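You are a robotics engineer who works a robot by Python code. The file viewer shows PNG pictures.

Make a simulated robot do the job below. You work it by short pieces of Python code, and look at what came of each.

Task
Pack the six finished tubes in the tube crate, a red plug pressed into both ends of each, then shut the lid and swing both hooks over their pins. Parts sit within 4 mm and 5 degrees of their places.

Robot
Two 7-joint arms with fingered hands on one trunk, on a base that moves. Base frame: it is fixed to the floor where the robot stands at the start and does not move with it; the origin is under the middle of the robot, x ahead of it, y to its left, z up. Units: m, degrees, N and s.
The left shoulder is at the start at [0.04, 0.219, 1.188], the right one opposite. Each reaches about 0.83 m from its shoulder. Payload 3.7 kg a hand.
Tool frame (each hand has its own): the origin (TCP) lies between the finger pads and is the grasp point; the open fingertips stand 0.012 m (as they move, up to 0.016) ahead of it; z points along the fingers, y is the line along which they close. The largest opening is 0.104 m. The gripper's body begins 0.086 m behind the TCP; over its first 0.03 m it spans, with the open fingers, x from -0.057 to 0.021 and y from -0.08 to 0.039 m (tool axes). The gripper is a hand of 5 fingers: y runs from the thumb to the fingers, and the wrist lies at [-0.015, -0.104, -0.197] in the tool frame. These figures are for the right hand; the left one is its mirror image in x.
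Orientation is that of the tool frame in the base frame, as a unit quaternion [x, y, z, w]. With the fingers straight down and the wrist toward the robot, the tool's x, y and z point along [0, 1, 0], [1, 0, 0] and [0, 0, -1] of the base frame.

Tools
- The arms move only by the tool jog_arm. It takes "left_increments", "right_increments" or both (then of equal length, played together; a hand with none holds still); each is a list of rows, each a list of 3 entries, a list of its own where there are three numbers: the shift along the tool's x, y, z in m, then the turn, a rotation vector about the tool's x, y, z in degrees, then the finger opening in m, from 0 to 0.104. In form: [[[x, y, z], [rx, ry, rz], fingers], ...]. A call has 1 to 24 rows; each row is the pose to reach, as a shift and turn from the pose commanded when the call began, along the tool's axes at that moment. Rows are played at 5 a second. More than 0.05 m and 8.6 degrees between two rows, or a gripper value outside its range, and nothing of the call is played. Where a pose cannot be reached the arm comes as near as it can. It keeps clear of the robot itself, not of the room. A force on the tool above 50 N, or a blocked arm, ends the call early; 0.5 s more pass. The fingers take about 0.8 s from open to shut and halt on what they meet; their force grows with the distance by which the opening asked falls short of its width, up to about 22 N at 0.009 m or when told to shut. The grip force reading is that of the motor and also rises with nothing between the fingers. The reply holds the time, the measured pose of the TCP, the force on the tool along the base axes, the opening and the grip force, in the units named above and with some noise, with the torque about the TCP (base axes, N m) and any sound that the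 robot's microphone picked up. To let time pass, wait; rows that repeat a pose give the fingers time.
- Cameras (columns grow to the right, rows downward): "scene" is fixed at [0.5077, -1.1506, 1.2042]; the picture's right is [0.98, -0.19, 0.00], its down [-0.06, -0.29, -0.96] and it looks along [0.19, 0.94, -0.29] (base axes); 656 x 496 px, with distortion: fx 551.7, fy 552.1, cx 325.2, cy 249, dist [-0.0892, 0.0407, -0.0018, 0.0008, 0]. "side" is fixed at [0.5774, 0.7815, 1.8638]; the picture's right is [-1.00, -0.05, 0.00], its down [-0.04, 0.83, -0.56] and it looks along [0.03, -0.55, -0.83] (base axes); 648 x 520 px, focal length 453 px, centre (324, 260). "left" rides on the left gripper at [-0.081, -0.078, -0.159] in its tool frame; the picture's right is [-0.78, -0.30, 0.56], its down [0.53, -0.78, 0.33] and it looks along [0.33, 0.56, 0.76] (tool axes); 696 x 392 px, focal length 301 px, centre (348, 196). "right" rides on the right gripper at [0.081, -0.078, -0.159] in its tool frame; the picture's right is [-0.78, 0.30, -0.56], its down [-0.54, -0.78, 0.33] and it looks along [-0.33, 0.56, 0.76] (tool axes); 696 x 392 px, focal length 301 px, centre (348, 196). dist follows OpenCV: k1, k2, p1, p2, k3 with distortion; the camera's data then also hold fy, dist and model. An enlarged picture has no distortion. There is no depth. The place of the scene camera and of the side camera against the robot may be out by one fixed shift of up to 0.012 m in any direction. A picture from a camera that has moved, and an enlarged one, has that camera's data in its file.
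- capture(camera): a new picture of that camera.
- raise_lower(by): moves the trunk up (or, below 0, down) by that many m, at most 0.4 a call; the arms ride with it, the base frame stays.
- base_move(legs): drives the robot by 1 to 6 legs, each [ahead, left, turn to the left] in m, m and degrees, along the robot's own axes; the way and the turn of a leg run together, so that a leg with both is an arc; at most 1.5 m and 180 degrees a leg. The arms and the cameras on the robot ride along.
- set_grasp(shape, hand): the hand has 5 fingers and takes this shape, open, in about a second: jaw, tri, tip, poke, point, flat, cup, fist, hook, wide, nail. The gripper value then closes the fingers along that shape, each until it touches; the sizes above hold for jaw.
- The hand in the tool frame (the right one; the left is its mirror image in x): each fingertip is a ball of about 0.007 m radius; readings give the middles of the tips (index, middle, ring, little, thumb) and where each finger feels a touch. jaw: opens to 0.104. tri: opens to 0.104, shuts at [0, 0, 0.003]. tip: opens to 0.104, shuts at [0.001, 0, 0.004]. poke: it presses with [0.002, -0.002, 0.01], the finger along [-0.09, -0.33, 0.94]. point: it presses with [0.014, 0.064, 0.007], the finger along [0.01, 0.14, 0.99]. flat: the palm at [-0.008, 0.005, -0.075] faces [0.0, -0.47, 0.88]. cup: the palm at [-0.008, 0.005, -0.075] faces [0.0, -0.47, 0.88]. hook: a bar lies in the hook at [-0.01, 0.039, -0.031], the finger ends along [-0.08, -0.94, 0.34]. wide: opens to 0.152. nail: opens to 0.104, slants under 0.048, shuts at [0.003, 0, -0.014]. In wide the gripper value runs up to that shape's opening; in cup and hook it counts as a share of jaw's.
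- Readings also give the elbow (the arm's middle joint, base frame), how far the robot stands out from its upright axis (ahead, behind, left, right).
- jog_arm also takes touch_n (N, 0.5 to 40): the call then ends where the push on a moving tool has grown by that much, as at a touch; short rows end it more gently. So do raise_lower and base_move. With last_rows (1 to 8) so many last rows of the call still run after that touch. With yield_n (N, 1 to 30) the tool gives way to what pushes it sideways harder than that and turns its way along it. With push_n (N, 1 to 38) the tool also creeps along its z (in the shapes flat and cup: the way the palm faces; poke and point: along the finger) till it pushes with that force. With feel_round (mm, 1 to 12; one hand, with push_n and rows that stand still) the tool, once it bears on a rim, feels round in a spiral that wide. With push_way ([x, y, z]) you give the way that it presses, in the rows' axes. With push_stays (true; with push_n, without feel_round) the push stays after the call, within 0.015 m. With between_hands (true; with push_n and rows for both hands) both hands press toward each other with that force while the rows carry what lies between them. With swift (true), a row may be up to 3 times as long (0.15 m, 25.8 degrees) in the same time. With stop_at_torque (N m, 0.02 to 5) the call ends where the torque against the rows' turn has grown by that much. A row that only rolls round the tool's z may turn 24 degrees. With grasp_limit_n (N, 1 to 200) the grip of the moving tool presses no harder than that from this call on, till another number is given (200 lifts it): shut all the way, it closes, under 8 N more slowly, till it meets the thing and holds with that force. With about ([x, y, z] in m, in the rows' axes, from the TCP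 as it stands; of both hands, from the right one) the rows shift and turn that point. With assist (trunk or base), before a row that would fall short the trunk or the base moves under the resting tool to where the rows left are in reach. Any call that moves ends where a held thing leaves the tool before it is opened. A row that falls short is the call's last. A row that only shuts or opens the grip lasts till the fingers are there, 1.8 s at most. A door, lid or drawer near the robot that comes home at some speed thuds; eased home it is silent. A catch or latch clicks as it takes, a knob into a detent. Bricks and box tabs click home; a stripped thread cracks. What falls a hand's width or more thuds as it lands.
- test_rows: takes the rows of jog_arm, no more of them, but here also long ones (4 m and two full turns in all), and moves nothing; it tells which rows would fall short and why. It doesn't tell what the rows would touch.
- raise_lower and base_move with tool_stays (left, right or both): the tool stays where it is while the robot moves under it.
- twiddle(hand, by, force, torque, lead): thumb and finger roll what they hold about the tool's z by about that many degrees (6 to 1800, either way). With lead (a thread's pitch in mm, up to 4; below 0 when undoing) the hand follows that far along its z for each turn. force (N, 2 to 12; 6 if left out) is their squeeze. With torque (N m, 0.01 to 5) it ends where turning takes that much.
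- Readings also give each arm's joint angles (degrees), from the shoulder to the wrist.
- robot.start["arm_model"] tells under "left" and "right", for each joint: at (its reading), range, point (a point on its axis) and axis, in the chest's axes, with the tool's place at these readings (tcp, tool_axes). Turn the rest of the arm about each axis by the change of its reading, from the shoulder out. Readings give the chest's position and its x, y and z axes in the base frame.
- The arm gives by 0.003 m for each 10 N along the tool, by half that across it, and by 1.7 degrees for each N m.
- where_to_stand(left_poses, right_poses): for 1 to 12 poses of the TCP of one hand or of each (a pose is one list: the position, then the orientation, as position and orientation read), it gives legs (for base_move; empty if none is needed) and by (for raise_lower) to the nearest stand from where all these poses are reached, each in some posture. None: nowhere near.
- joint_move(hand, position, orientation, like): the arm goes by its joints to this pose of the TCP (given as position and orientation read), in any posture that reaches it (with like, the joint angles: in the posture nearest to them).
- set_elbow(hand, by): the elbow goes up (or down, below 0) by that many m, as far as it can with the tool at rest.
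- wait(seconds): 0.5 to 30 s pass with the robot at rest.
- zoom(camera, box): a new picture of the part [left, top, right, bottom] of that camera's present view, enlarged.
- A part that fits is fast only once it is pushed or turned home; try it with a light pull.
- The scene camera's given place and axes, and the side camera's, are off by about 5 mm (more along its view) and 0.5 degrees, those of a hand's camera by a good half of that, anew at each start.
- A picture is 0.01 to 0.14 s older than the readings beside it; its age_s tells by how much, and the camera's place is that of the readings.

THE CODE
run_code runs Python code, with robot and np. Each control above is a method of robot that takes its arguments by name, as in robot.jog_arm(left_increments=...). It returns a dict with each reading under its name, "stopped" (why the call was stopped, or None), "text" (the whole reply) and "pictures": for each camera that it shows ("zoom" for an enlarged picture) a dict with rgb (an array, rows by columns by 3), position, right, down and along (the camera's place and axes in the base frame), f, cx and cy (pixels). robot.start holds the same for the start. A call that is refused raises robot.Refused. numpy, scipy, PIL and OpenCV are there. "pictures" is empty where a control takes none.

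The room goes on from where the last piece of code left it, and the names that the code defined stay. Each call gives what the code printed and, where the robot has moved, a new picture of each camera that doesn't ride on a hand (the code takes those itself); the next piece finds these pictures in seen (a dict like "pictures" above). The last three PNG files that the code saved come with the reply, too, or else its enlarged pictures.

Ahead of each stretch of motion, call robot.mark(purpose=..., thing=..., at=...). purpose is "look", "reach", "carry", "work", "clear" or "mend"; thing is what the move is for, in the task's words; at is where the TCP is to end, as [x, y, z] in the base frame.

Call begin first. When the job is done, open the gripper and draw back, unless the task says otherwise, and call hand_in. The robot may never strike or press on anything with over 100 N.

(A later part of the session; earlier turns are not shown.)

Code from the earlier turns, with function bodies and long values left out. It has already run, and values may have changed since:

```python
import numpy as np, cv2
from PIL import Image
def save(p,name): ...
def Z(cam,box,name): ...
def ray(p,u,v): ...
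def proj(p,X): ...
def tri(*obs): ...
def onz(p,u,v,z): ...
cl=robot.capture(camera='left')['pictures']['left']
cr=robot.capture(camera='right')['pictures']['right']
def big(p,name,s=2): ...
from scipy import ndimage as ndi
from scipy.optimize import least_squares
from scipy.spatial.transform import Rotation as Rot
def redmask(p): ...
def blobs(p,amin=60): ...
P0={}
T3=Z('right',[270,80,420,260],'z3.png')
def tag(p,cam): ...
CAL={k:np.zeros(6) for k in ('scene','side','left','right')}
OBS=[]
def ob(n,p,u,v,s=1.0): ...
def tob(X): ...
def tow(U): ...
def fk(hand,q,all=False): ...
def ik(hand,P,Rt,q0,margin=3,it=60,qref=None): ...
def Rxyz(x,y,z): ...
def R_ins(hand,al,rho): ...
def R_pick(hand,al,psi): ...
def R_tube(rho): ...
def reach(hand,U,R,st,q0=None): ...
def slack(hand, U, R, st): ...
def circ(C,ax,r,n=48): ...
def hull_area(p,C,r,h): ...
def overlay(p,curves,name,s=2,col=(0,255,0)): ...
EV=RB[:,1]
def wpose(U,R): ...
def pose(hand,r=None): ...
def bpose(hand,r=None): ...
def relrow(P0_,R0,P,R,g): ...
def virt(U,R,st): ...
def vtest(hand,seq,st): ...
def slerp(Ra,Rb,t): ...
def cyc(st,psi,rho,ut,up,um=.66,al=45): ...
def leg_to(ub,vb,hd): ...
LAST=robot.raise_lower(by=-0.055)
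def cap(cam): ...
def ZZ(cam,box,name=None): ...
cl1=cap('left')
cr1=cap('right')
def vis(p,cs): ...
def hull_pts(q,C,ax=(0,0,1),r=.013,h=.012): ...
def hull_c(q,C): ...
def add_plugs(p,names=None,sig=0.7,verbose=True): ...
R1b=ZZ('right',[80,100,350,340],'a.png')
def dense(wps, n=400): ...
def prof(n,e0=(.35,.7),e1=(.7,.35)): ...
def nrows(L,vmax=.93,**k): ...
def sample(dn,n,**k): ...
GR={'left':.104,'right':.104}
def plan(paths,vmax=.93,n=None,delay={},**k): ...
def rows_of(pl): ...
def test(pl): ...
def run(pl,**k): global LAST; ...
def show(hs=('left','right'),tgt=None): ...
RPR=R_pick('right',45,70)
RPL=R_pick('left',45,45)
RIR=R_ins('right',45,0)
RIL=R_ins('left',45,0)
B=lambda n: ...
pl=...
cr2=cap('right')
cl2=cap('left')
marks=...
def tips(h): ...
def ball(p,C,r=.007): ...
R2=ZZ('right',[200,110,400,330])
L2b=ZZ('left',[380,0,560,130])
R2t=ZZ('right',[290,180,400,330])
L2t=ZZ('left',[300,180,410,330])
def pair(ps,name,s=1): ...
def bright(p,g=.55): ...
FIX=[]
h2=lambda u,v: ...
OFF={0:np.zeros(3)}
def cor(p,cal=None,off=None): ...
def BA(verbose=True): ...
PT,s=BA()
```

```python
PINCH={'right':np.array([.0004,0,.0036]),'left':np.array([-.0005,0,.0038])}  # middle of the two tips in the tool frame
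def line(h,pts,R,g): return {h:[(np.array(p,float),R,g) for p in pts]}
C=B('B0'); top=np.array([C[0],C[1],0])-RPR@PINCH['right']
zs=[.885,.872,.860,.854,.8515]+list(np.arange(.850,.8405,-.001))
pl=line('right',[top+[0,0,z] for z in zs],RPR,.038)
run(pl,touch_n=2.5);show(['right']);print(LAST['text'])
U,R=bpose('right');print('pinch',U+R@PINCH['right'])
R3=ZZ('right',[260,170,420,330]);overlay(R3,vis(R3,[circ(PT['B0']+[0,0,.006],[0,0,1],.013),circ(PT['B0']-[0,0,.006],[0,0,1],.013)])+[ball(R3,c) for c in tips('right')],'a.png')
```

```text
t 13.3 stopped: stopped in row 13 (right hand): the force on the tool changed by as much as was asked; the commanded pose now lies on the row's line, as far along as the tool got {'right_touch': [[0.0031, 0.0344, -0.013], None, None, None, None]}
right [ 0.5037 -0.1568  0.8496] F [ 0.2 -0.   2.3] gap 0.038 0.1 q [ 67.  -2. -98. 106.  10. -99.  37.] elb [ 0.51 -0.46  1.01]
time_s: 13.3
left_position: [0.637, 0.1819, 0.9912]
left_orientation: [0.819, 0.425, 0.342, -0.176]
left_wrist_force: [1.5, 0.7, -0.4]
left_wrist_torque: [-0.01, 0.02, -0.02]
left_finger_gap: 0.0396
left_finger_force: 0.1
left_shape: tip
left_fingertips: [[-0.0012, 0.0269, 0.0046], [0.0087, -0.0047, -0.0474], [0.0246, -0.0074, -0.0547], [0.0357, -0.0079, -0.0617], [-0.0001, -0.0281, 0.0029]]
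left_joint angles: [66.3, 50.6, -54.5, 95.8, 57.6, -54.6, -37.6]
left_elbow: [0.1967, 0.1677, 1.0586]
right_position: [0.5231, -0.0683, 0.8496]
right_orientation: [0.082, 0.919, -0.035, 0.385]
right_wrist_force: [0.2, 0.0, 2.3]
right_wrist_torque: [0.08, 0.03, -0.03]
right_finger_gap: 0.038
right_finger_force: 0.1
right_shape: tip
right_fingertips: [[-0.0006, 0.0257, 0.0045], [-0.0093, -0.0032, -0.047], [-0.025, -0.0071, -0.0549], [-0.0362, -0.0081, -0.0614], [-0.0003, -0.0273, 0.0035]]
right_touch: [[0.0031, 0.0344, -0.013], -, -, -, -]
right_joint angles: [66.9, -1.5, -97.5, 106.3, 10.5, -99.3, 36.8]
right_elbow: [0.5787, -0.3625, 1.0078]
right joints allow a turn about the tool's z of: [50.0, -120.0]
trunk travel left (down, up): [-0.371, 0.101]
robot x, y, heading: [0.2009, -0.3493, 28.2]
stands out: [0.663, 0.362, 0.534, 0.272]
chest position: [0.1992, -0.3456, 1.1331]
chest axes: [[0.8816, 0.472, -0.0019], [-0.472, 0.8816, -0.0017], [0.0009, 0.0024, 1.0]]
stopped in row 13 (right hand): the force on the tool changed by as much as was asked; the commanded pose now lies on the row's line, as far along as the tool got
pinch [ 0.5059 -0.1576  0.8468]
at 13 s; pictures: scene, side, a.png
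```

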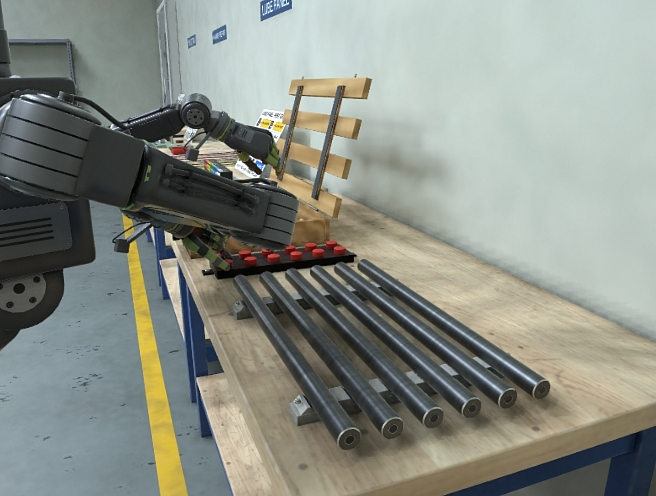

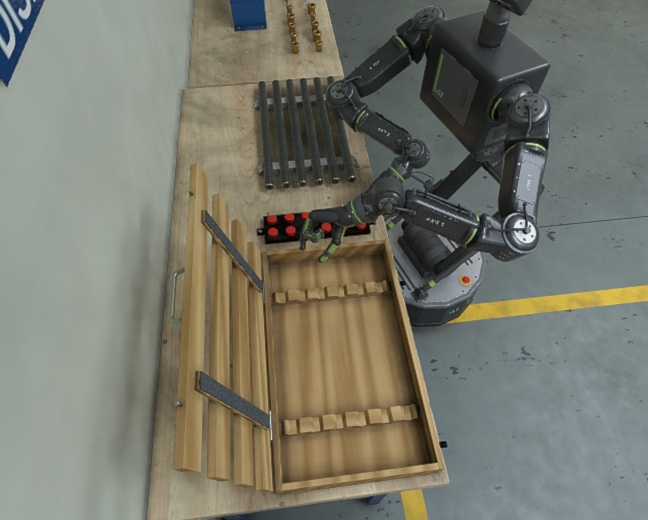

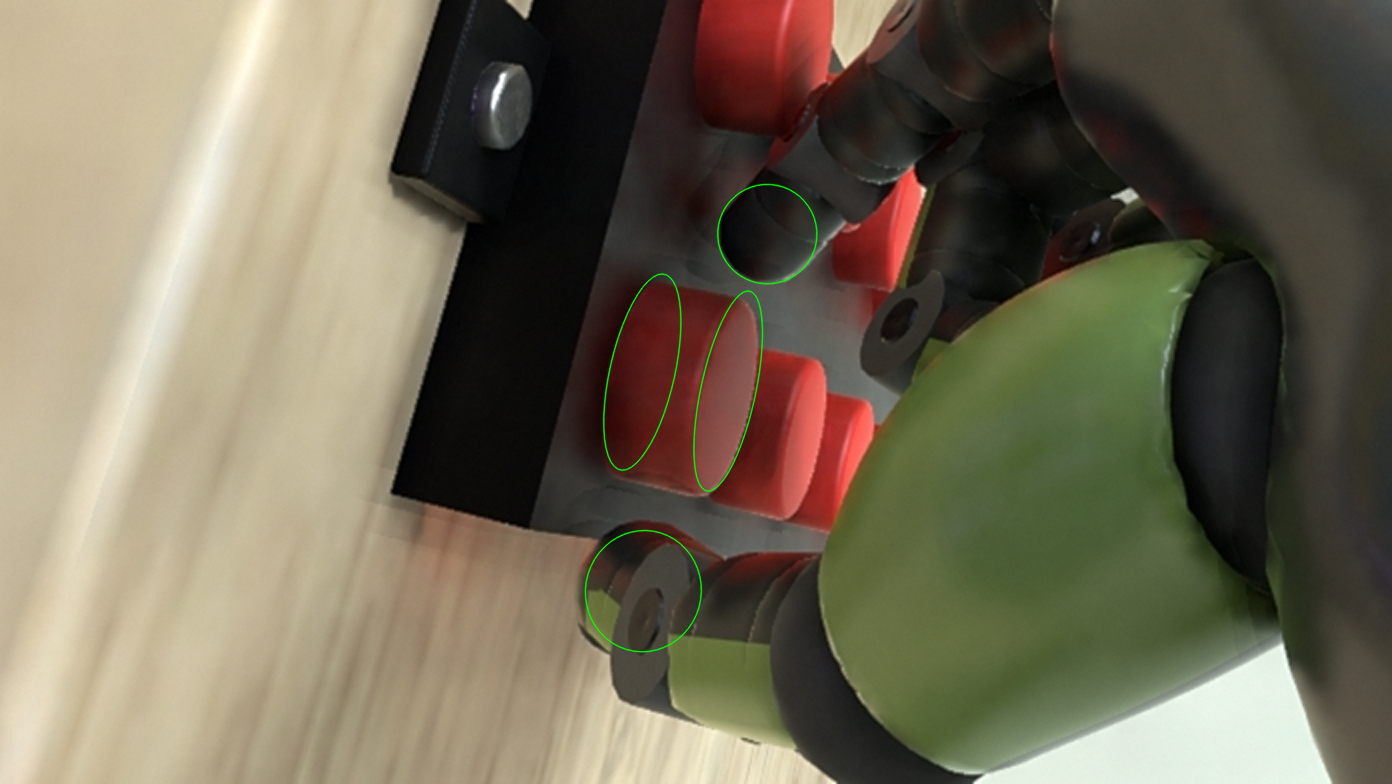

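```python
U,R=bpose('right'); T=np.array([.5043,-.1577,.8463])-RPR@PINCH['right']
pl={'right':[(T+[0,0,.0003],RPR,.031),(T,RPR,.014),(T,RPR,.014)]}
run(pl);show(['right'],pl);print(LAST['right_fingertips'],LAST['right_wrist_torque'])
R4=ZZ('right',[260,170,420,330]);overlay(R4,vis(R4,[circ(PT['B0']+[0,0,.006],[0,0,1],.013),circ(PT['B0']-[0,0,.006],[0,0,1],.013)])+[ball(R4,c) for c in tips('right')],'a.png')
```

```text
t 14.6 stopped: None {'right_touch': [[0.0011, 0.0122, 0.0032], None, None, None, [-0.0003, -0.0127, 0.0026]]}
right [ 0.5022 -0.1554  0.8483] F [0.3 0.5 2. ] gap 0.025 13.1 q [ 67.  -1. -97. 107.  11. -99.  37.] elb [ 0.51 -0.46  1.01]
   err mm [ 0.   1.5 -0.8] deg [ 0.04  0.15 -0.03]
[[0.0006, 0.0176, 0.0034], [-0.009, -0.0041, -0.0553], [-0.0252, -0.0065, -0.063], [-0.036, -0.0067, -0.0688], [0.0001, -0.0182, 0.0017]] [0.02, 0.02, 0.02]
at 15 s; pictures: scene, side, a.png
```

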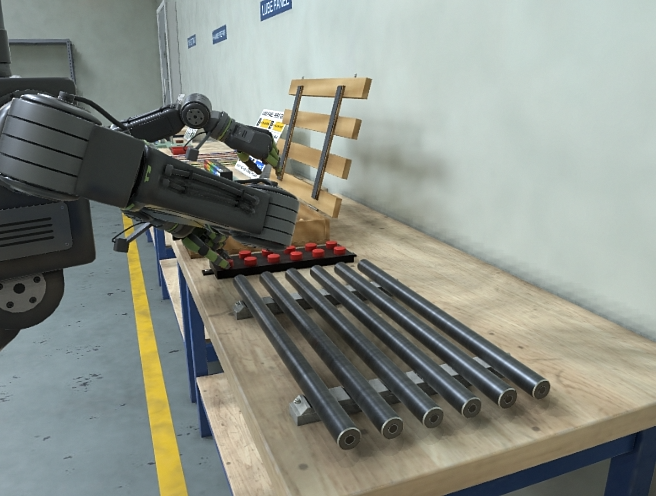

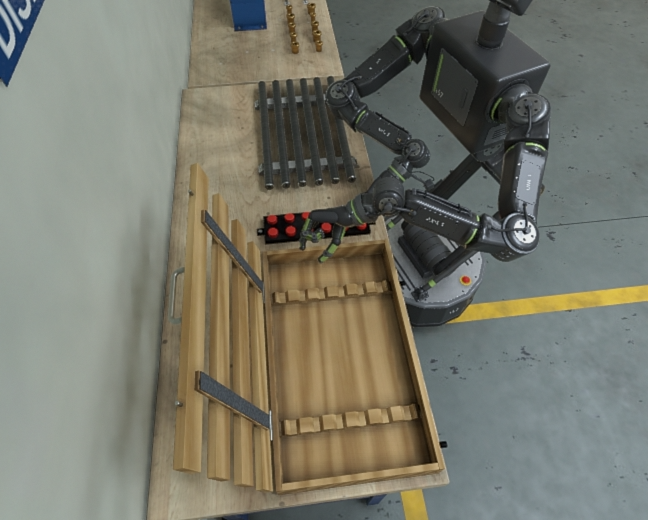

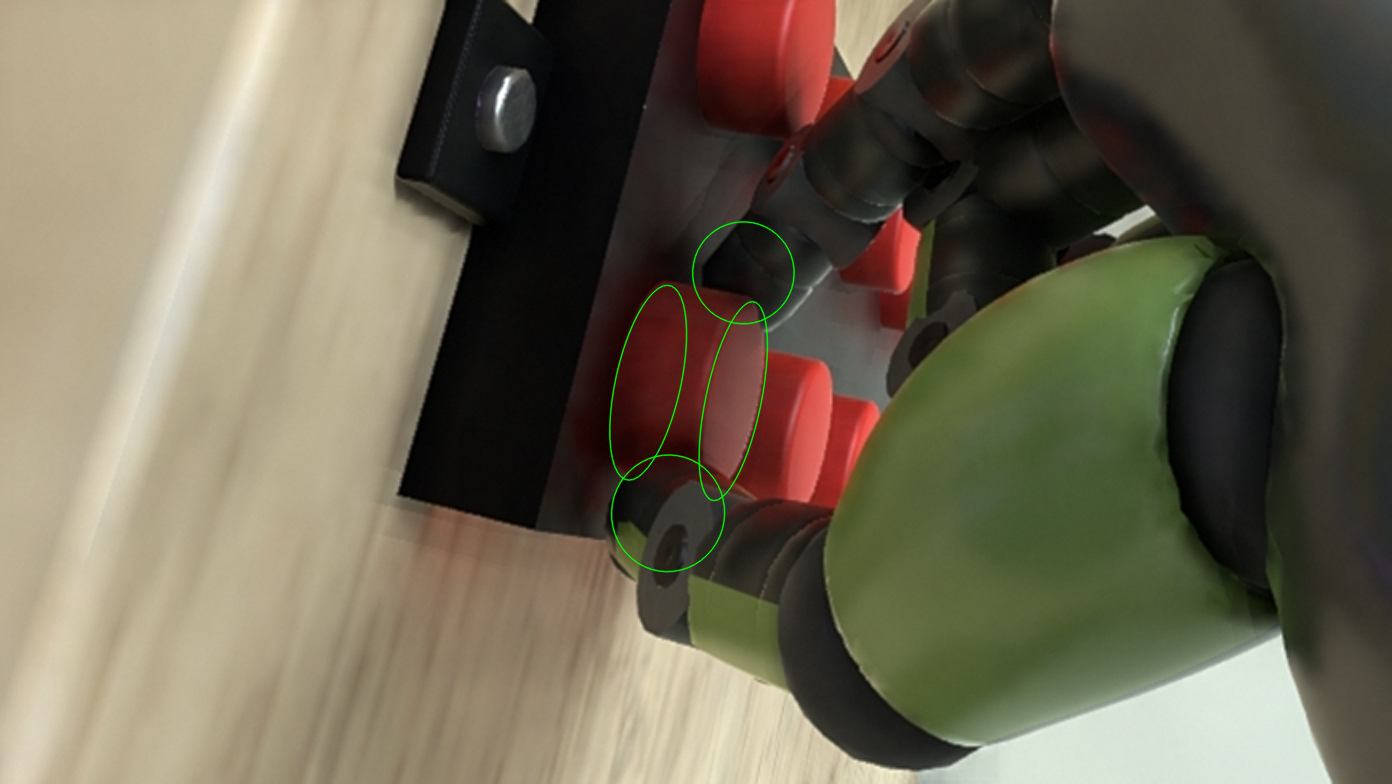

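```python
def inhand(h,name):
    U,R=bpose(h); return (B(name)-U)@R, np.array([0,0,-1.])@R   # head centre, stem direction in tool frame
HOLD={'right':inhand('right','B0')}; print(HOLD)
def seq(start,wps,n=None,vmax=.93,**k):
    d=dense([start]+list(wps)); return sample(d,n or nrows(d[0][-1],vmax,**k),**k)
def cur(h): return (*bpose(h),GR[h])
def pad(pl,front=()):
    n=max(len(s_) for s_ in pl.values())
    return {h:([cur(h)]*(n-len(s_))+s_ if h in front else s_+[s_[-1]]*(n-len(s_))) for h,s_ in pl.items()}
Z3=np.array([0,0,1.])
def ins_pose(h,end,d,Rn=None):
    # TCP pose with the head's underside d away from the tube's end face
    c,s_=HOLD[h]; Rn=(RIR if h=='right' else RIL) if Rn is None else Rn; w=np.array([0,1.,0])*(1 if h=='right' else -1)
    a=Rn@s_; ax=np.cross(a,w); R=Rot.from_rotvec(ax/max(np.linalg.norm(ax),1e-9)*np.arcsin(np.linalg.norm(ax))).as_matrix()@Rn
    return np.array(end)-w*(d+.006)-R@c,R
def carryR(i,end,d=.035):
    U,R,g=cur('right'); pre=[(U+Z3*z,R,g) for z in (.008,.021,.040)]
    T,RT=ins_pose('right',end,d); ut=T[0]; um=.66
    w=[([max(um-.04,U[0]+.03),-.33,.935],slerp(R,RT,.25),g),([max(um,ut-.03),-.55,.94],slerp(R,RT,.6),g),([(max(um,ut)+ut)/2-.005,-.75,.92],slerp(R,RT,.92),g),(T+[0,-.003,.025],RT,g),(T,RT,g)]
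    return pre+seq(pre[-1],w,e0=(.6,),vmax=.95)
sr=carryR(0,B('F0'));print(len(sr))
TL=B('B3')+[0,0,.03]-RPL@PINCH['left']
sl=seq(cur('left'),[(TL+[0,.03,.04],RPL,.034),(TL,RPL,.034)],n=11)
pl=pad({'right':sr,'left':sl},front=('left',));print(test(pl))
```

```text
{'right': (array([ 0.0011, -0.0009,  0.0048]), array([0.7052, 0.0003, 0.709 ]))}
22
(22, ['every row is in reach'])
at 15 s; pictures: scene, side
```

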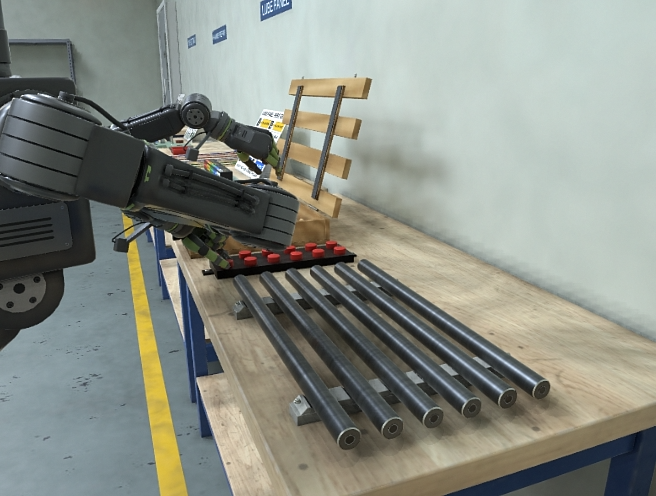

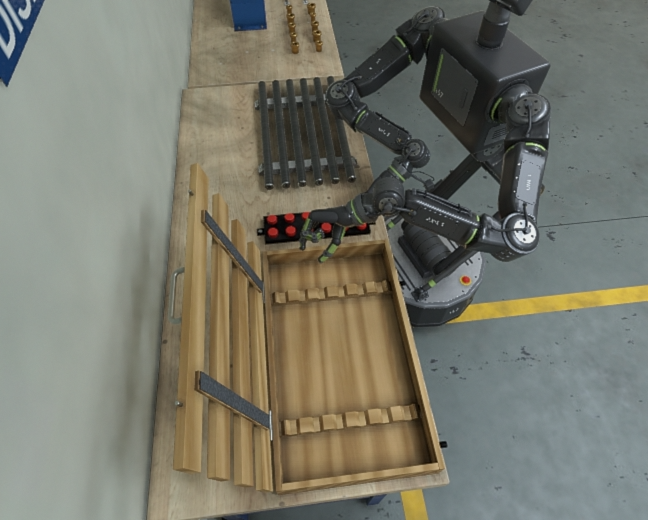

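```python
robot.mark(purpose='carry',thing='red plug',at=list(tow(sr[-1][0])))
run(pl);show(tgt=pl)
def plugcurves(h,L=.015,rs=.005):
    P,R=pose(h);c,s_=HOLD[h];C=P+R@c;a=R@s_
    return [circ(C-a*.006,a,.013),circ(C+a*.006,a,.013),circ(C+a*(.006+L),a,rs)]
def zbox(cam,X,half=60):
    p=cap(cam);u,v=proj(cor(p),X);H,W=p['rgb'].shape[:2];hx=half*W/H
    return [max(0,u-hx),max(0,v-half),min(W,u+hx),min(H,v+half)]
def allmarks(): return [circ(PT[n]+[0,0,.006],[0,0,1],.013) for n in PT if n[0] in 'AB' and n not in GONE]+[circ(PT[n],EV,r) for n in PT if n[0] in 'NF' for r in (.0125,.005)]
GONE={'B0'}
R5=ZZ('right',zbox('right',pose('right')[0]+EV*.02,55));overlay(R5,vis(R5,allmarks())+plugcurves('right'),'a.png')
L5=ZZ('left',zbox('left',pose('left')[0],90));overlay(L5,vis(L5,allmarks())+[ball(L5,c) for c in tips('left')],'b.png')
S5=ZZ('scene',zbox('scene',PT['F0'],55));overlay(S5,vis(S5,allmarks())+plugcurves('right'),'c.png')
```

```text
t 20.1 stopped: None {'right_touch': [[0.0021, 0.0134, 0.0028], None, None, None, [0.0009, -0.0118, 0.0034]]}
left [ 0.653  -0.1592  0.8777] F [ 0.1 -0.5 -1. ] gap 0.0359 0.0 q [ 54.  27. -67. 107.  17. -67.  -5.] elb [0.29 0.04 0.97]
   err mm [0.4 0.1 0.6] deg [ 0.19 -0.25 -0.02]
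right [ 0.5034 -0.8329  0.8482] F [ 0.3 -0.2 -0.5] gap 0.0212 17.1 q [ 101.  130. -120.   89.  145.  -56.  -35.] elb [ 0.15 -0.87  1.09]
   err mm [-1.  -1.   0.7] deg [0.2  0.25 0.26]
at 20 s; pictures: scene, side, a.png, b.png, c.png
```

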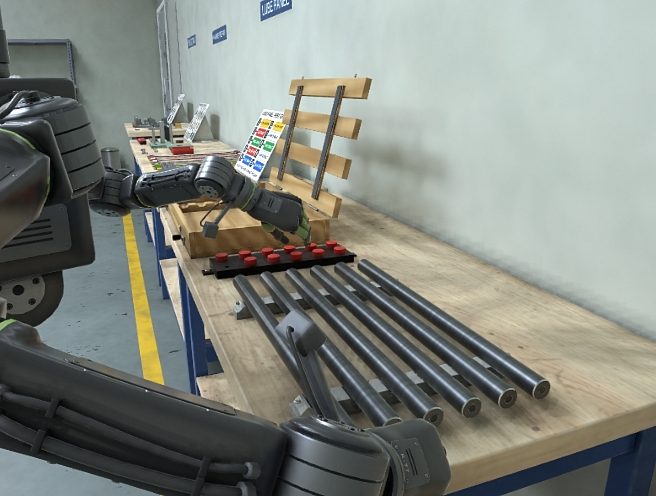

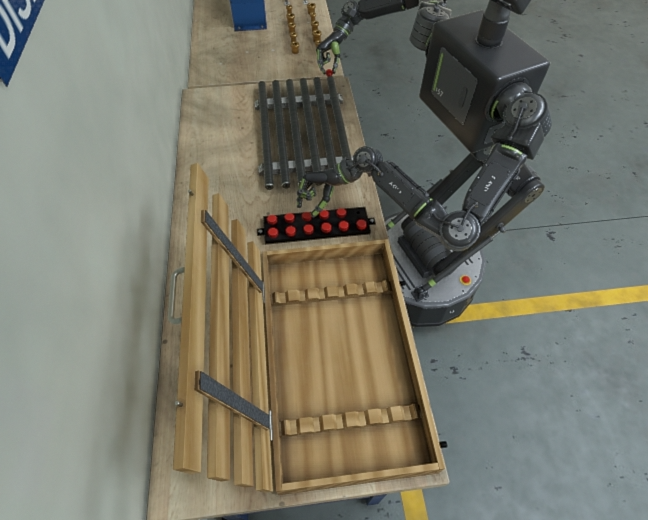

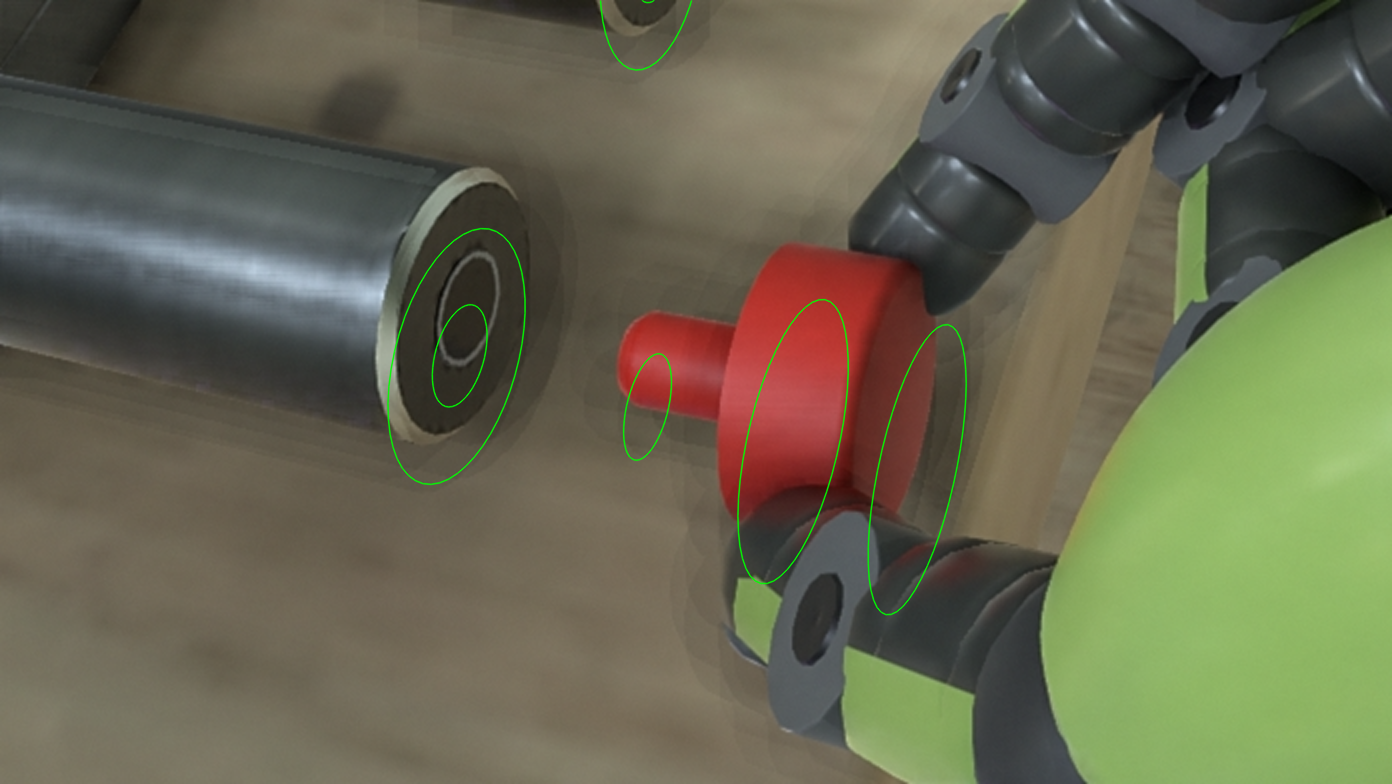

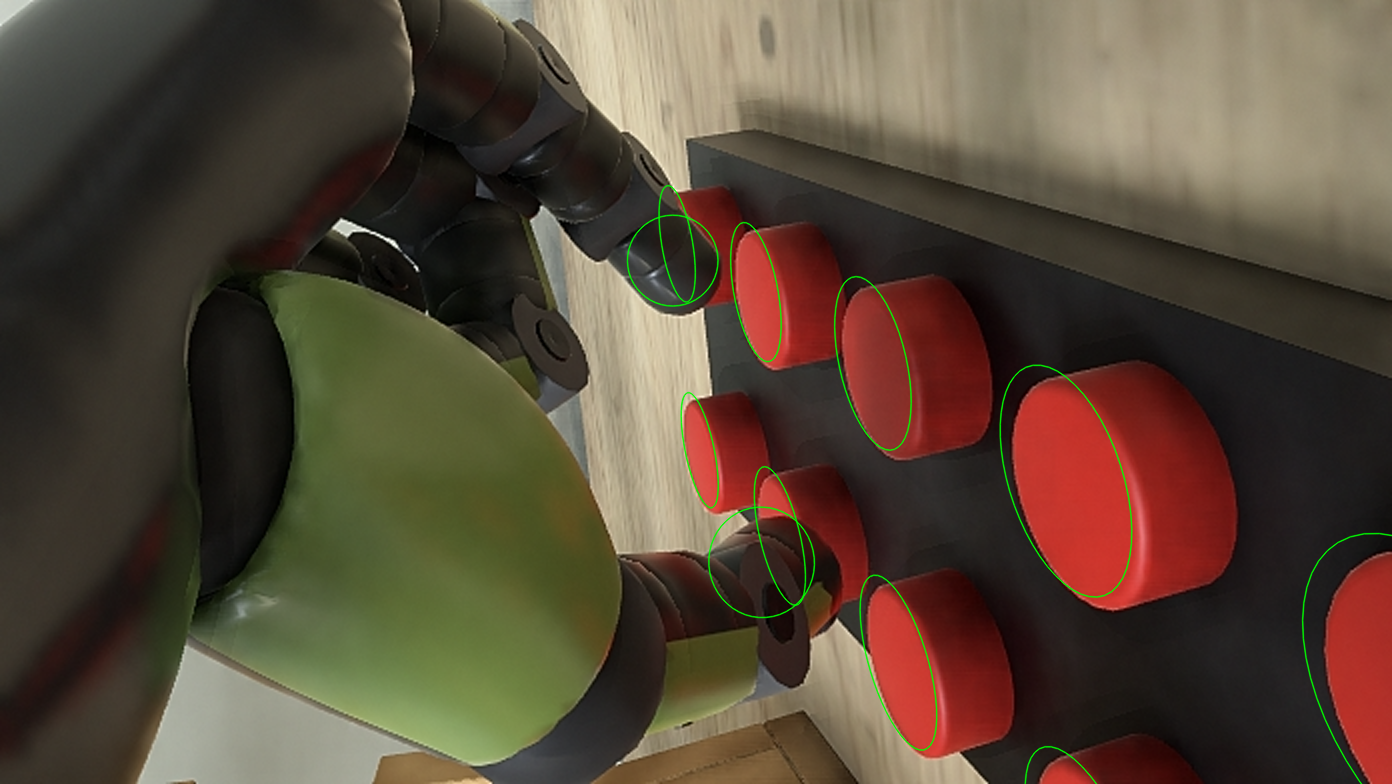

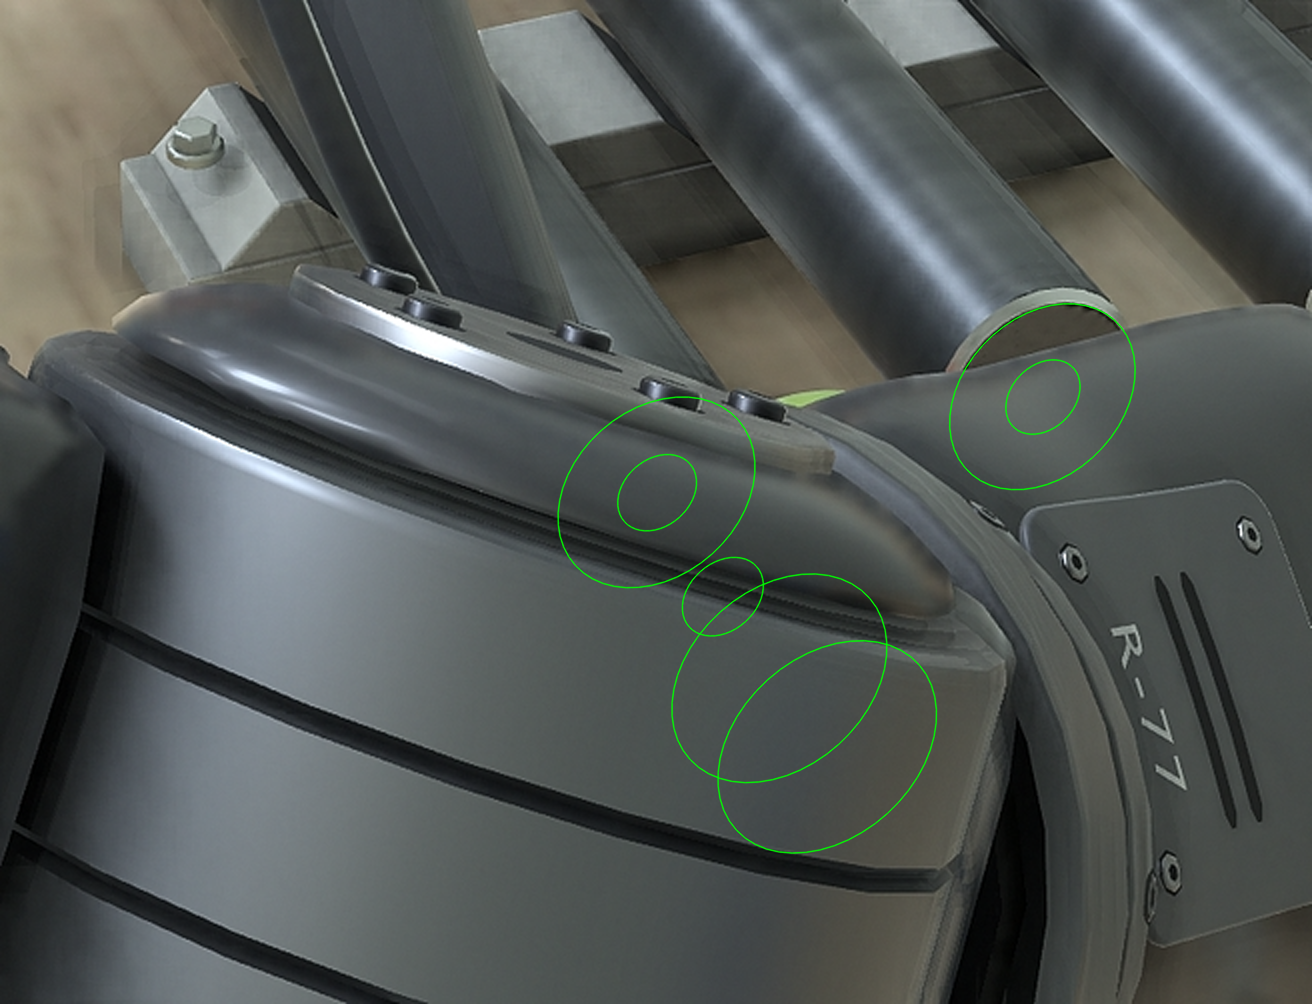

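```python
rc=robot.capture(camera='right');print([k for k in rc if k!='text'])
print(rc.get('right_position'),LAST['right_position'],rc.get('right_fingertips'),LAST['right_fingertips'])
def camtool(p,h,r):
    P,R=pose(h,r);return (p['position']-P)@R,np.array([p['right'],p['down'],p['along']])@R
for p in (R5,rc['pictures']['right']): print(camtool(p,'right',LAST))
print(camtool(robot.start['pictures']['right'],'right',robot.start))
R6=ZZ('right',[180,0,500,330]);overlay(R6,vis(R6,allmarks())+[ball(R6,c) for c in tips('right')],'a.png')
print(LAST['chest position'],LAST['robot x, y, heading'])
```

```text
['stopped', 'taken', 'pictures']
None [0.6385, -0.7345, 0.8482] None [[0.0018, 0.0161, 0.0041], [-0.0087, -0.0021, -0.059], [-0.0247, -0.0046, -0.0656], [-0.0374, -0.0062, -0.07], [0.0008, -0.0172, 0.0032]]
(array([ 0.0826, -0.0755, -0.1592]), array([[-0.774 ,  0.2956, -0.56  ],
       [-0.5362, -0.7766,  0.3312],
       [-0.337 ,  0.5565,  0.7594]]))
(array([ 0.0826, -0.0755, -0.1592]), array([[-0.774 ,  0.2956, -0.56  ],
       [-0.5362, -0.7766,  0.3312],
       [-0.337 ,  0.5565,  0.7594]]))
(array([ 0.0815, -0.0754, -0.1613]), array([[-0.7743,  0.2961, -0.5592],
       [-0.5366, -0.7756,  0.3323],
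       [-0.3354,  0.5573,  0.7596]]))
[0.1998, -0.3517, 1.1326] [0.2009, -0.3492, 28.2]
at 20 s; pictures: a.png
```

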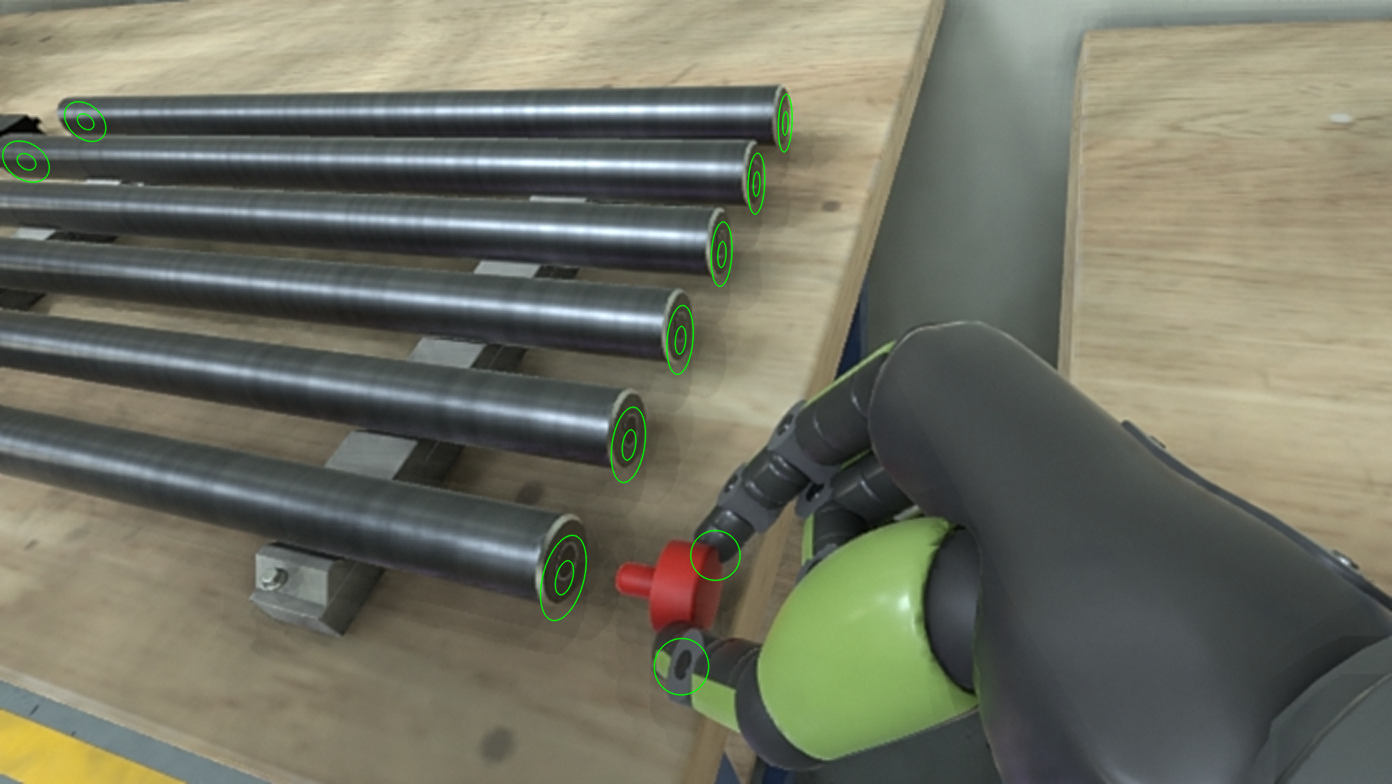

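```python
data=[('right',cr,robot.start['right_position'],robot.start['right_orientation']),
('right',cr1,[0.623,-0.3127,1.0719],[0.513,0.858,-0.001,-0.001]),
('right',R3,[0.5231,-0.0683,0.8496],[0.082,0.919,-0.035,0.385]),
('right',R5,LAST['right_position'],LAST['right_orientation']),
('left',cl,robot.start['left_position'],robot.start['left_orientation']),
('left',cl1,[0.5159,0.0472,0.9984],[0.514,0.858,-0.001,-0.001]),
('left',cl2,[0.637,0.1819,0.9912],[0.819,0.425,0.342,-0.176]),
('left',L5,LAST['left_position'],LAST['left_orientation'])]
for h,p,P,q in data:
    R=Rot.from_quat(q).as_matrix(); t=(p['position']-P)@R; nom=np.array([.081 if h=='right' else -.081,-.078,-.159])
    print(h,t,'tool',((t-nom)*1000).round(1),'world',(R@(t-nom)*1000).round(1),(np.array([p['right'],p['down'],p['along']])@R).ravel().round(3))
print(cr['position'],robot.start['pictures']['right']['position'],R5['position'],R6['position'],rc['pictures']['right']['position'],rc['taken'])
```

```text
right [ 0.0815 -0.0754 -0.1613] tool [ 0.5  2.6 -2.3] world [2.6 0.4 2.3] [-0.774  0.296 -0.559 -0.537 -0.776  0.332 -0.335  0.557  0.76 ]
right [ 0.0797 -0.077  -0.1603] tool [-1.3  1.  -1.3] world [ 1.5 -0.6  1.3] [-0.777  0.295 -0.556 -0.533 -0.778  0.332 -0.335  0.555  0.762]
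right [ 0.0794 -0.0784 -0.1575] tool [-1.6 -0.4  1.5] world [ 2.1 -0.8  0. ] [-0.776  0.296 -0.557 -0.535 -0.776  0.334 -0.334  0.557  0.76 ]
right [ 0.0826 -0.0755 -0.1592] tool [ 1.6  2.5 -0.2] world [2.3 1.4 1.3] [-0.774  0.296 -0.56  -0.536 -0.777  0.331 -0.337  0.557  0.759]
left [-0.0816 -0.0787 -0.1598] tool [-0.6 -0.7 -0.8] world [-0.7 -0.6  0.8] [-0.777 -0.294  0.557  0.534 -0.777  0.334  0.335  0.556  0.761]
left [-0.0811 -0.0772 -0.1614] tool [-0.1  0.8 -2.4] world [0.7 0.3 2.4] [-0.777 -0.295  0.556  0.534 -0.777  0.333  0.334  0.556  0.761]
left [-0.0802 -0.0786 -0.16  ] tool [ 0.8 -0.6 -1. ] world [-0.6  0.2  1.3] [-0.778 -0.295  0.555  0.533 -0.778  0.332  0.334  0.554  0.762]
left [-0.0803 -0.0797 -0.1586] tool [ 0.7 -1.7  0.4] world [-1.   1.6  0.2] [-0.776 -0.298  0.556  0.536 -0.777  0.331  0.333  0.555  0.762]
[ 0.316  -0.0879  1.2889] [ 0.316  -0.0879  1.2889] [ 0.5746 -0.802   1.0192] [ 0.5746 -0.802   1.0192] [ 0.5746 -0.802   1.0192]
at 20 s; pictures: none, as the robot has not moved
```

```python
for h in ('right','left'):
    A=[];b=[]
    for hh,p,P,q in data:
        if hh!=h: continue
        R=Rot.from_quat(q).as_matrix();A.append(np.c_[R,np.eye(3)]);b.append(p['position']-P)
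    A=np.concatenate(A);b=np.concatenate(b);x=np.linalg.lstsq(A,b,rcond=None)[0];print(h,x*1000,((A@x-b)*1000).round(1))
    # using the camera's own axes instead of the rounded quaternion
    A=[];b=[]
    for hh,p,P,q in data:
        if hh!=h: continue
        R=np.array([p['right'],p['down'],p['along']]).T;A.append(np.c_[R,np.eye(3)]);b.append(p['position']-P)
    A=np.concatenate(A);b=np.concatenate(b);x=np.linalg.lstsq(A,b,rcond=None)[0];print(h,x*1000,((A@x-b)*1000).round(1))
```

```text
right [  82.0137  -78.3098 -158.2923    2.5836   -0.5533    1.8322] [-0.4  0.  -1.1  0.3  0.8 -0.2  0.2 -0.   0.6 -0.2 -0.8  0.8]
right [   1.7566  -35.9409 -191.5499    2.4689   -0.7178    1.4777] [-0.5  0.  -1.3  0.7  0.9 -0.1  0.  -0.2  0.6 -0.2 -0.7  0.8]
left [ -83.4557  -76.5246 -156.5777   -1.9587    1.799     4.1204] [ 0.2 -0.1  0.9 -0.2  0.  -0.8 -0.2  0.7 -0.6  0.2 -0.7  0.5]
left [   0.3222  -37.2189 -190.0245   -1.6987    2.0838    3.8854] [ 0.  -0.   0.9 -0.1  0.  -0.7 -0.1  0.6 -0.6  0.2 -0.6  0.4]
at 20 s; pictures: none, as the robot has not moved
```

```python
old=LAST;LAST=robot.wait(seconds=0.5);show()
for h in ('right','left'):
    p=cap(h);print(h,old[h+'_position'],LAST[h+'_position'],old[h+'_orientation'],LAST[h+'_orientation'],p['position'],camtool(p,h,LAST)[0],p['along'])
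print(R5['position'],R5['along'],L5['position'],L5['along'],LAST['chest position'],LAST['right_fingertips'],LAST['left_fingertips'])
```

```text
t 20.6 stopped: None {'right_touch': [[0.0023, 0.0135, 0.0021], None, None, None, [0.0016, -0.0117, 0.0033]]}
left [ 0.6535 -0.1584  0.8767] F [0.5 0.1 0.1] gap 0.0359 0.0 q [ 54.  27. -67. 107.  18. -67.  -5.] elb [0.29 0.04 0.97]
right [ 0.5036 -0.8332  0.8479] F [ 0.1 -0.6 -0.6] gap 0.0212 17.9 q [ 101.  130. -120.   89.  145.  -56.  -35.] elb [ 0.15 -0.87  1.09]
right [0.6385, -0.7345, 0.8482] [0.6387, -0.7348, 0.8479] [0.593, 0.707, 0.246, -0.297] [0.594, 0.707, 0.246, -0.296] [ 0.5748 -0.8023  1.0189] [ 0.0823 -0.0753 -0.1595] [ 0.4913  0.3958 -0.7758]
left [0.6706, -0.0451, 0.8777] [0.671, -0.0443, 0.8767] [0.819, 0.425, 0.342, -0.177] [0.819, 0.425, 0.342, -0.177] [ 0.5085 -0.138   0.9322] [-0.0802 -0.0788 -0.1601] [ 0.9021  0.3134 -0.2966]
[ 0.5746 -0.802   1.0192] [ 0.4911  0.3961 -0.7758] [ 0.5079 -0.1375  0.9321] [ 0.901   0.3148 -0.2985] [0.1998, -0.3518, 1.1326] [[0.0018, 0.0161, 0.0041], [-0.0087, -0.0021, -0.059], [-0.0247, -0.0046, -0.0656], [-0.0374, -0.0062, -0.07], [0.0008, -0.0172, 0.0032]] [[-0.0007, 0.0238, 0.0046], [0.0087, -0.0047, -0.0474], [0.0251, -0.0071, -0.0567], [0.0357, -0.0079, -0.0617], [0.0001, -0.0252, 0.0024]]
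at 21 s; pictures: scene, side
```

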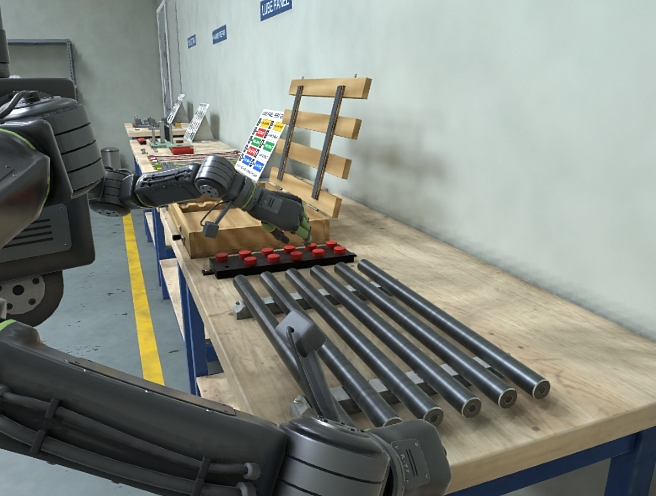

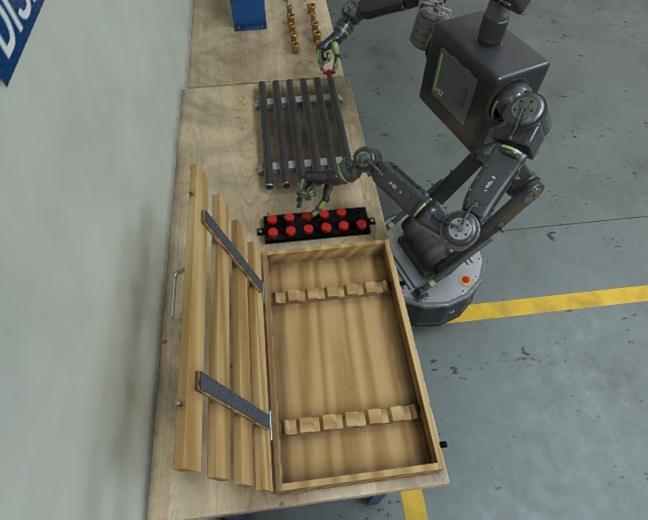

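```python
from scipy.optimize import minimize
def gray(p,sg=.8): return ndi.gaussian_filter(np.log(np.asarray(p['rgb']).astype(float).mean(2)+15),sg)
def samp(G,uv): return ndi.map_coordinates(G,[uv[:,1],uv[:,0]],order=1,mode='nearest')
def fit_bore(p,C0,rad=.007,rin=.0054,free_depth=False):
    q=cor(p);G=gray(p);red=ndi.binary_dilation(redmask(p),iterations=3).astype(float)
    v=C0-q['position'];v/=np.linalg.norm(v);e1=np.cross(v,q['down']);e1/=np.linalg.norm(e1);e2=np.cross(v,e1)
    unit=circ([0,0,0],EV,1,72)
    def sc(x):
        C=C0+e1*x[0]+e2*x[1]; r=x[2] if len(x)>2 else rin
        uv=proj(q,C+unit*r);a=samp(G,uv);b=samp(G,proj(q,C+unit*(r-.0012)));c=samp(G,proj(q,C+unit*(r+.0012)))
        return -np.mean(np.clip(a-np.maximum(b,c)*.5-(b+c)*.25,-.3,.5)*(1-samp(red,uv)))
    g=np.arange(-rad,rad+1e-9,.0004);best=min((sc([a,b]),a,b) for a in g for b in g)
    o=minimize(lambda x:sc(x/1000),[best[1]*1000,best[2]*1000,rin*1000],method='Nelder-Mead',options=dict(initial_simplex=np.array([best[1]*1000,best[2]*1000,rin*1000])+np.r_[np.zeros((1,3)),np.eye(3)*.2],xatol=.005,fatol=1e-5))
    C=C0+(e1*o.x[0]+e2*o.x[1])/1000
    return C,o.x[2]/1000,-o.fun
STEM=dict(r=.0046,L=.016,f=.003)
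def plug_hulls(q,C,a,st=None):
    st=st or STEM;u=circ([0,0,0],a,1,64)
    head=np.concatenate([C+a*t+u*r for t,r in((-.006,.0118),(-.0056,.0126),(-.0048,.013),(.006,.013))])
    e=.006+st['L'];f=st['f']
    stem=np.concatenate([C+a*.005+u*st['r']]+[C+a*(e-f+f*np.sin(t))+u*(st['r']-f+f*np.cos(t)) for t in np.linspace(0,np.pi/2,5)])
    from scipy.spatial import ConvexHull
    return [ConvexHull(proj(q,x)) for x in (head,stem)]
def sdist(hs,pts): return np.min([np.max(pts@h.equations[:,:2].T+h.equations[:,2],1) for h in hs],0)
def red_contour(p,near):
    m=ndi.binary_fill_holes(ndi.binary_opening(redmask(p),iterations=2));l,n=ndi.label(m)
    ids=[i for i in range(1,n+1) if (l==i).sum()>300];cs=ndi.center_of_mass(m,l,ids)
    i=ids[int(np.argmin([np.hypot(c[1]-near[0],c[0]-near[1]) for c in cs]))]
    mm=cv2.resize(ndi.gaussian_filter((l==i).astype(np.float32),1),None,fx=4,fy=4,interpolation=cv2.INTER_LINEAR)>.5
    c=max(cv2.findContours(mm.astype(np.uint8),cv2.RETR_EXTERNAL,cv2.CHAIN_APPROX_NONE)[0],key=len)[::6,0]
    return (c+.5)/4-.5
def fit_plug(p,C0,a0,sdepth=.001,shape=False,name=None,extra=[]):
    q=cor(p);pts=red_contour(p,proj(q,C0));v=C0-q['position'];v/=np.linalg.norm(v);e1=np.cross(v,q['down']);e1/=np.linalg.norm(e1);e2=np.cross(v,e1)
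    b1=np.cross(a0,v);b1/=np.linalg.norm(b1);b2=np.cross(a0,b1)
    def un(x):
        a=a0+b1*x[3]*.01+b2*x[4]*.01;st=dict(r=x[5]/1000,L=x[6]/1000,f=x[7]/1000) if shape else STEM
        return C0+(e1*x[0]+e2*x[1]+v*x[2])/1000,a/np.linalg.norm(a),st
    x=np.r_[np.zeros(5),[STEM['r']*1000,STEM['L']*1000,STEM['f']*1000] if shape else []]
    keep=np.ones(len(pts),bool)
    for fs in (6,2,.7):
        f=lambda x:np.r_[sdist(plug_hulls(q,*un(x)),pts[keep]),x[2]/1000/sdepth*3,x[3]/20,x[4]/8]
        x=least_squares(f,x,loss='cauchy',f_scale=fs,diff_step=None,x_scale=1).x
        d=sdist(plug_hulls(q,*un(x)),pts); keep=np.abs(d)<fs*1.5+.8
    C,a,st=un(x)
    if name:
        im=np.ascontiguousarray(np.asarray(p['rgb']).astype(np.uint8)).copy()
        for h in plug_hulls(q,C,a,st): cv2.polylines(im,[np.round(h.points[h.vertices]*16).astype(np.int32)],True,(0,255,0),1,cv2.LINE_AA,4)
        for c in extra: cv2.polylines(im,[np.round(proj(q,c)*16).astype(np.int32)],True,(0,255,255),1,cv2.LINE_AA,4)
        Image.fromarray(im).save(name)
    return C,a,dict(st=st,inl=round(keep.mean(),2),rms=round(float(np.sqrt(np.mean(d[keep]**2))),2),x=x.round(2))
P,R=pose('right');C0=P+R@HOLD['right'][0];a0=R@HOLD['right'][1]
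Cb,rb,scb=fit_bore(R5,PT['F0']);print('bore',tob(Cb),rb,scb)
for sd in (.0003,.01):
    C,a,info=fit_plug(R5,C0,a0,sdepth=sd,shape=True,name='a.png',extra=[circ(Cb,EV,rb),circ(Cb,EV,.0125)]);print(tob(C),tob(a),info)
ZF=[ZZ('right',zbox('right',PT[f'F{i}'],33)) for i in range(6)]
FB=[]
for i in range(6):
    c,rb_,s_=fit_bore(ZF[i],PT[f'F{i}']);FB.append(c);print(i,tob(c),rb_,s_)
ims=[]
for i in range(6):
    overlay(ZF[i],[circ(FB[i],EV,.0054),circ(FB[i],EV,.0125)],'t.png',s=1);im=np.array(Image.open('t.png'));ims.append(im[:,200:500])
Image.fromarray(np.concatenate([np.concatenate(ims[:3],1),np.concatenate(ims[3:],1)],0)).save('b.png')
import os;os.remove('t.png')
```

```text
bore [ 0.5077 -0.7865  0.8468] 0.005342337908931591 0.4593664112404757
[ 0.509  -0.823   0.8429] [-0.0549  0.998   0.0314] {'st': {'r': np.float64(0.004469038736803922), 'L': np.float64(0.014363040939759378), 'f': np.float64(0.002685691101183171)}, 'inl': np.float64(0.79), 'rms': 0.56, 'x': array([ 3.17,  5.88,  6.21,  3.69,  4.76,  4.47, 14.36,  2.69])}
[ 0.509  -0.823   0.8429] [-0.0547  0.998   0.0312] {'st': {'r': np.float64(0.004517137867930399), 'L': np.float64(0.013456938906720792), 'f': np.float64(0.008891472378201957)}, 'inl': np.float64(0.77), 'rms': 0.61, 'x': array([ 3.17,  5.88,  6.24,  3.68,  4.74,  4.52, 13.46,  8.89])}
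0 [ 0.5079 -0.7866  0.8467] 0.00532850553637212 0.4989296549942331
1 [ 0.5577 -0.7871  0.8475] 0.005295071478757313 0.46825032389633825
2 [ 0.6072 -0.7875  0.848 ] 0.0052376733971539234 0.42483623870218246
3 [ 0.6568 -0.7875  0.848 ] 0.005211814649564458 0.37159027839691383
4 [ 0.7062 -0.7876  0.848 ] 0.005208668616569254 0.3540687496477045
5 [ 0.7565 -0.7873  0.8474] 0.005160324159046045 0.2063542520197564
at 21 s; pictures: a.png, b.png
```

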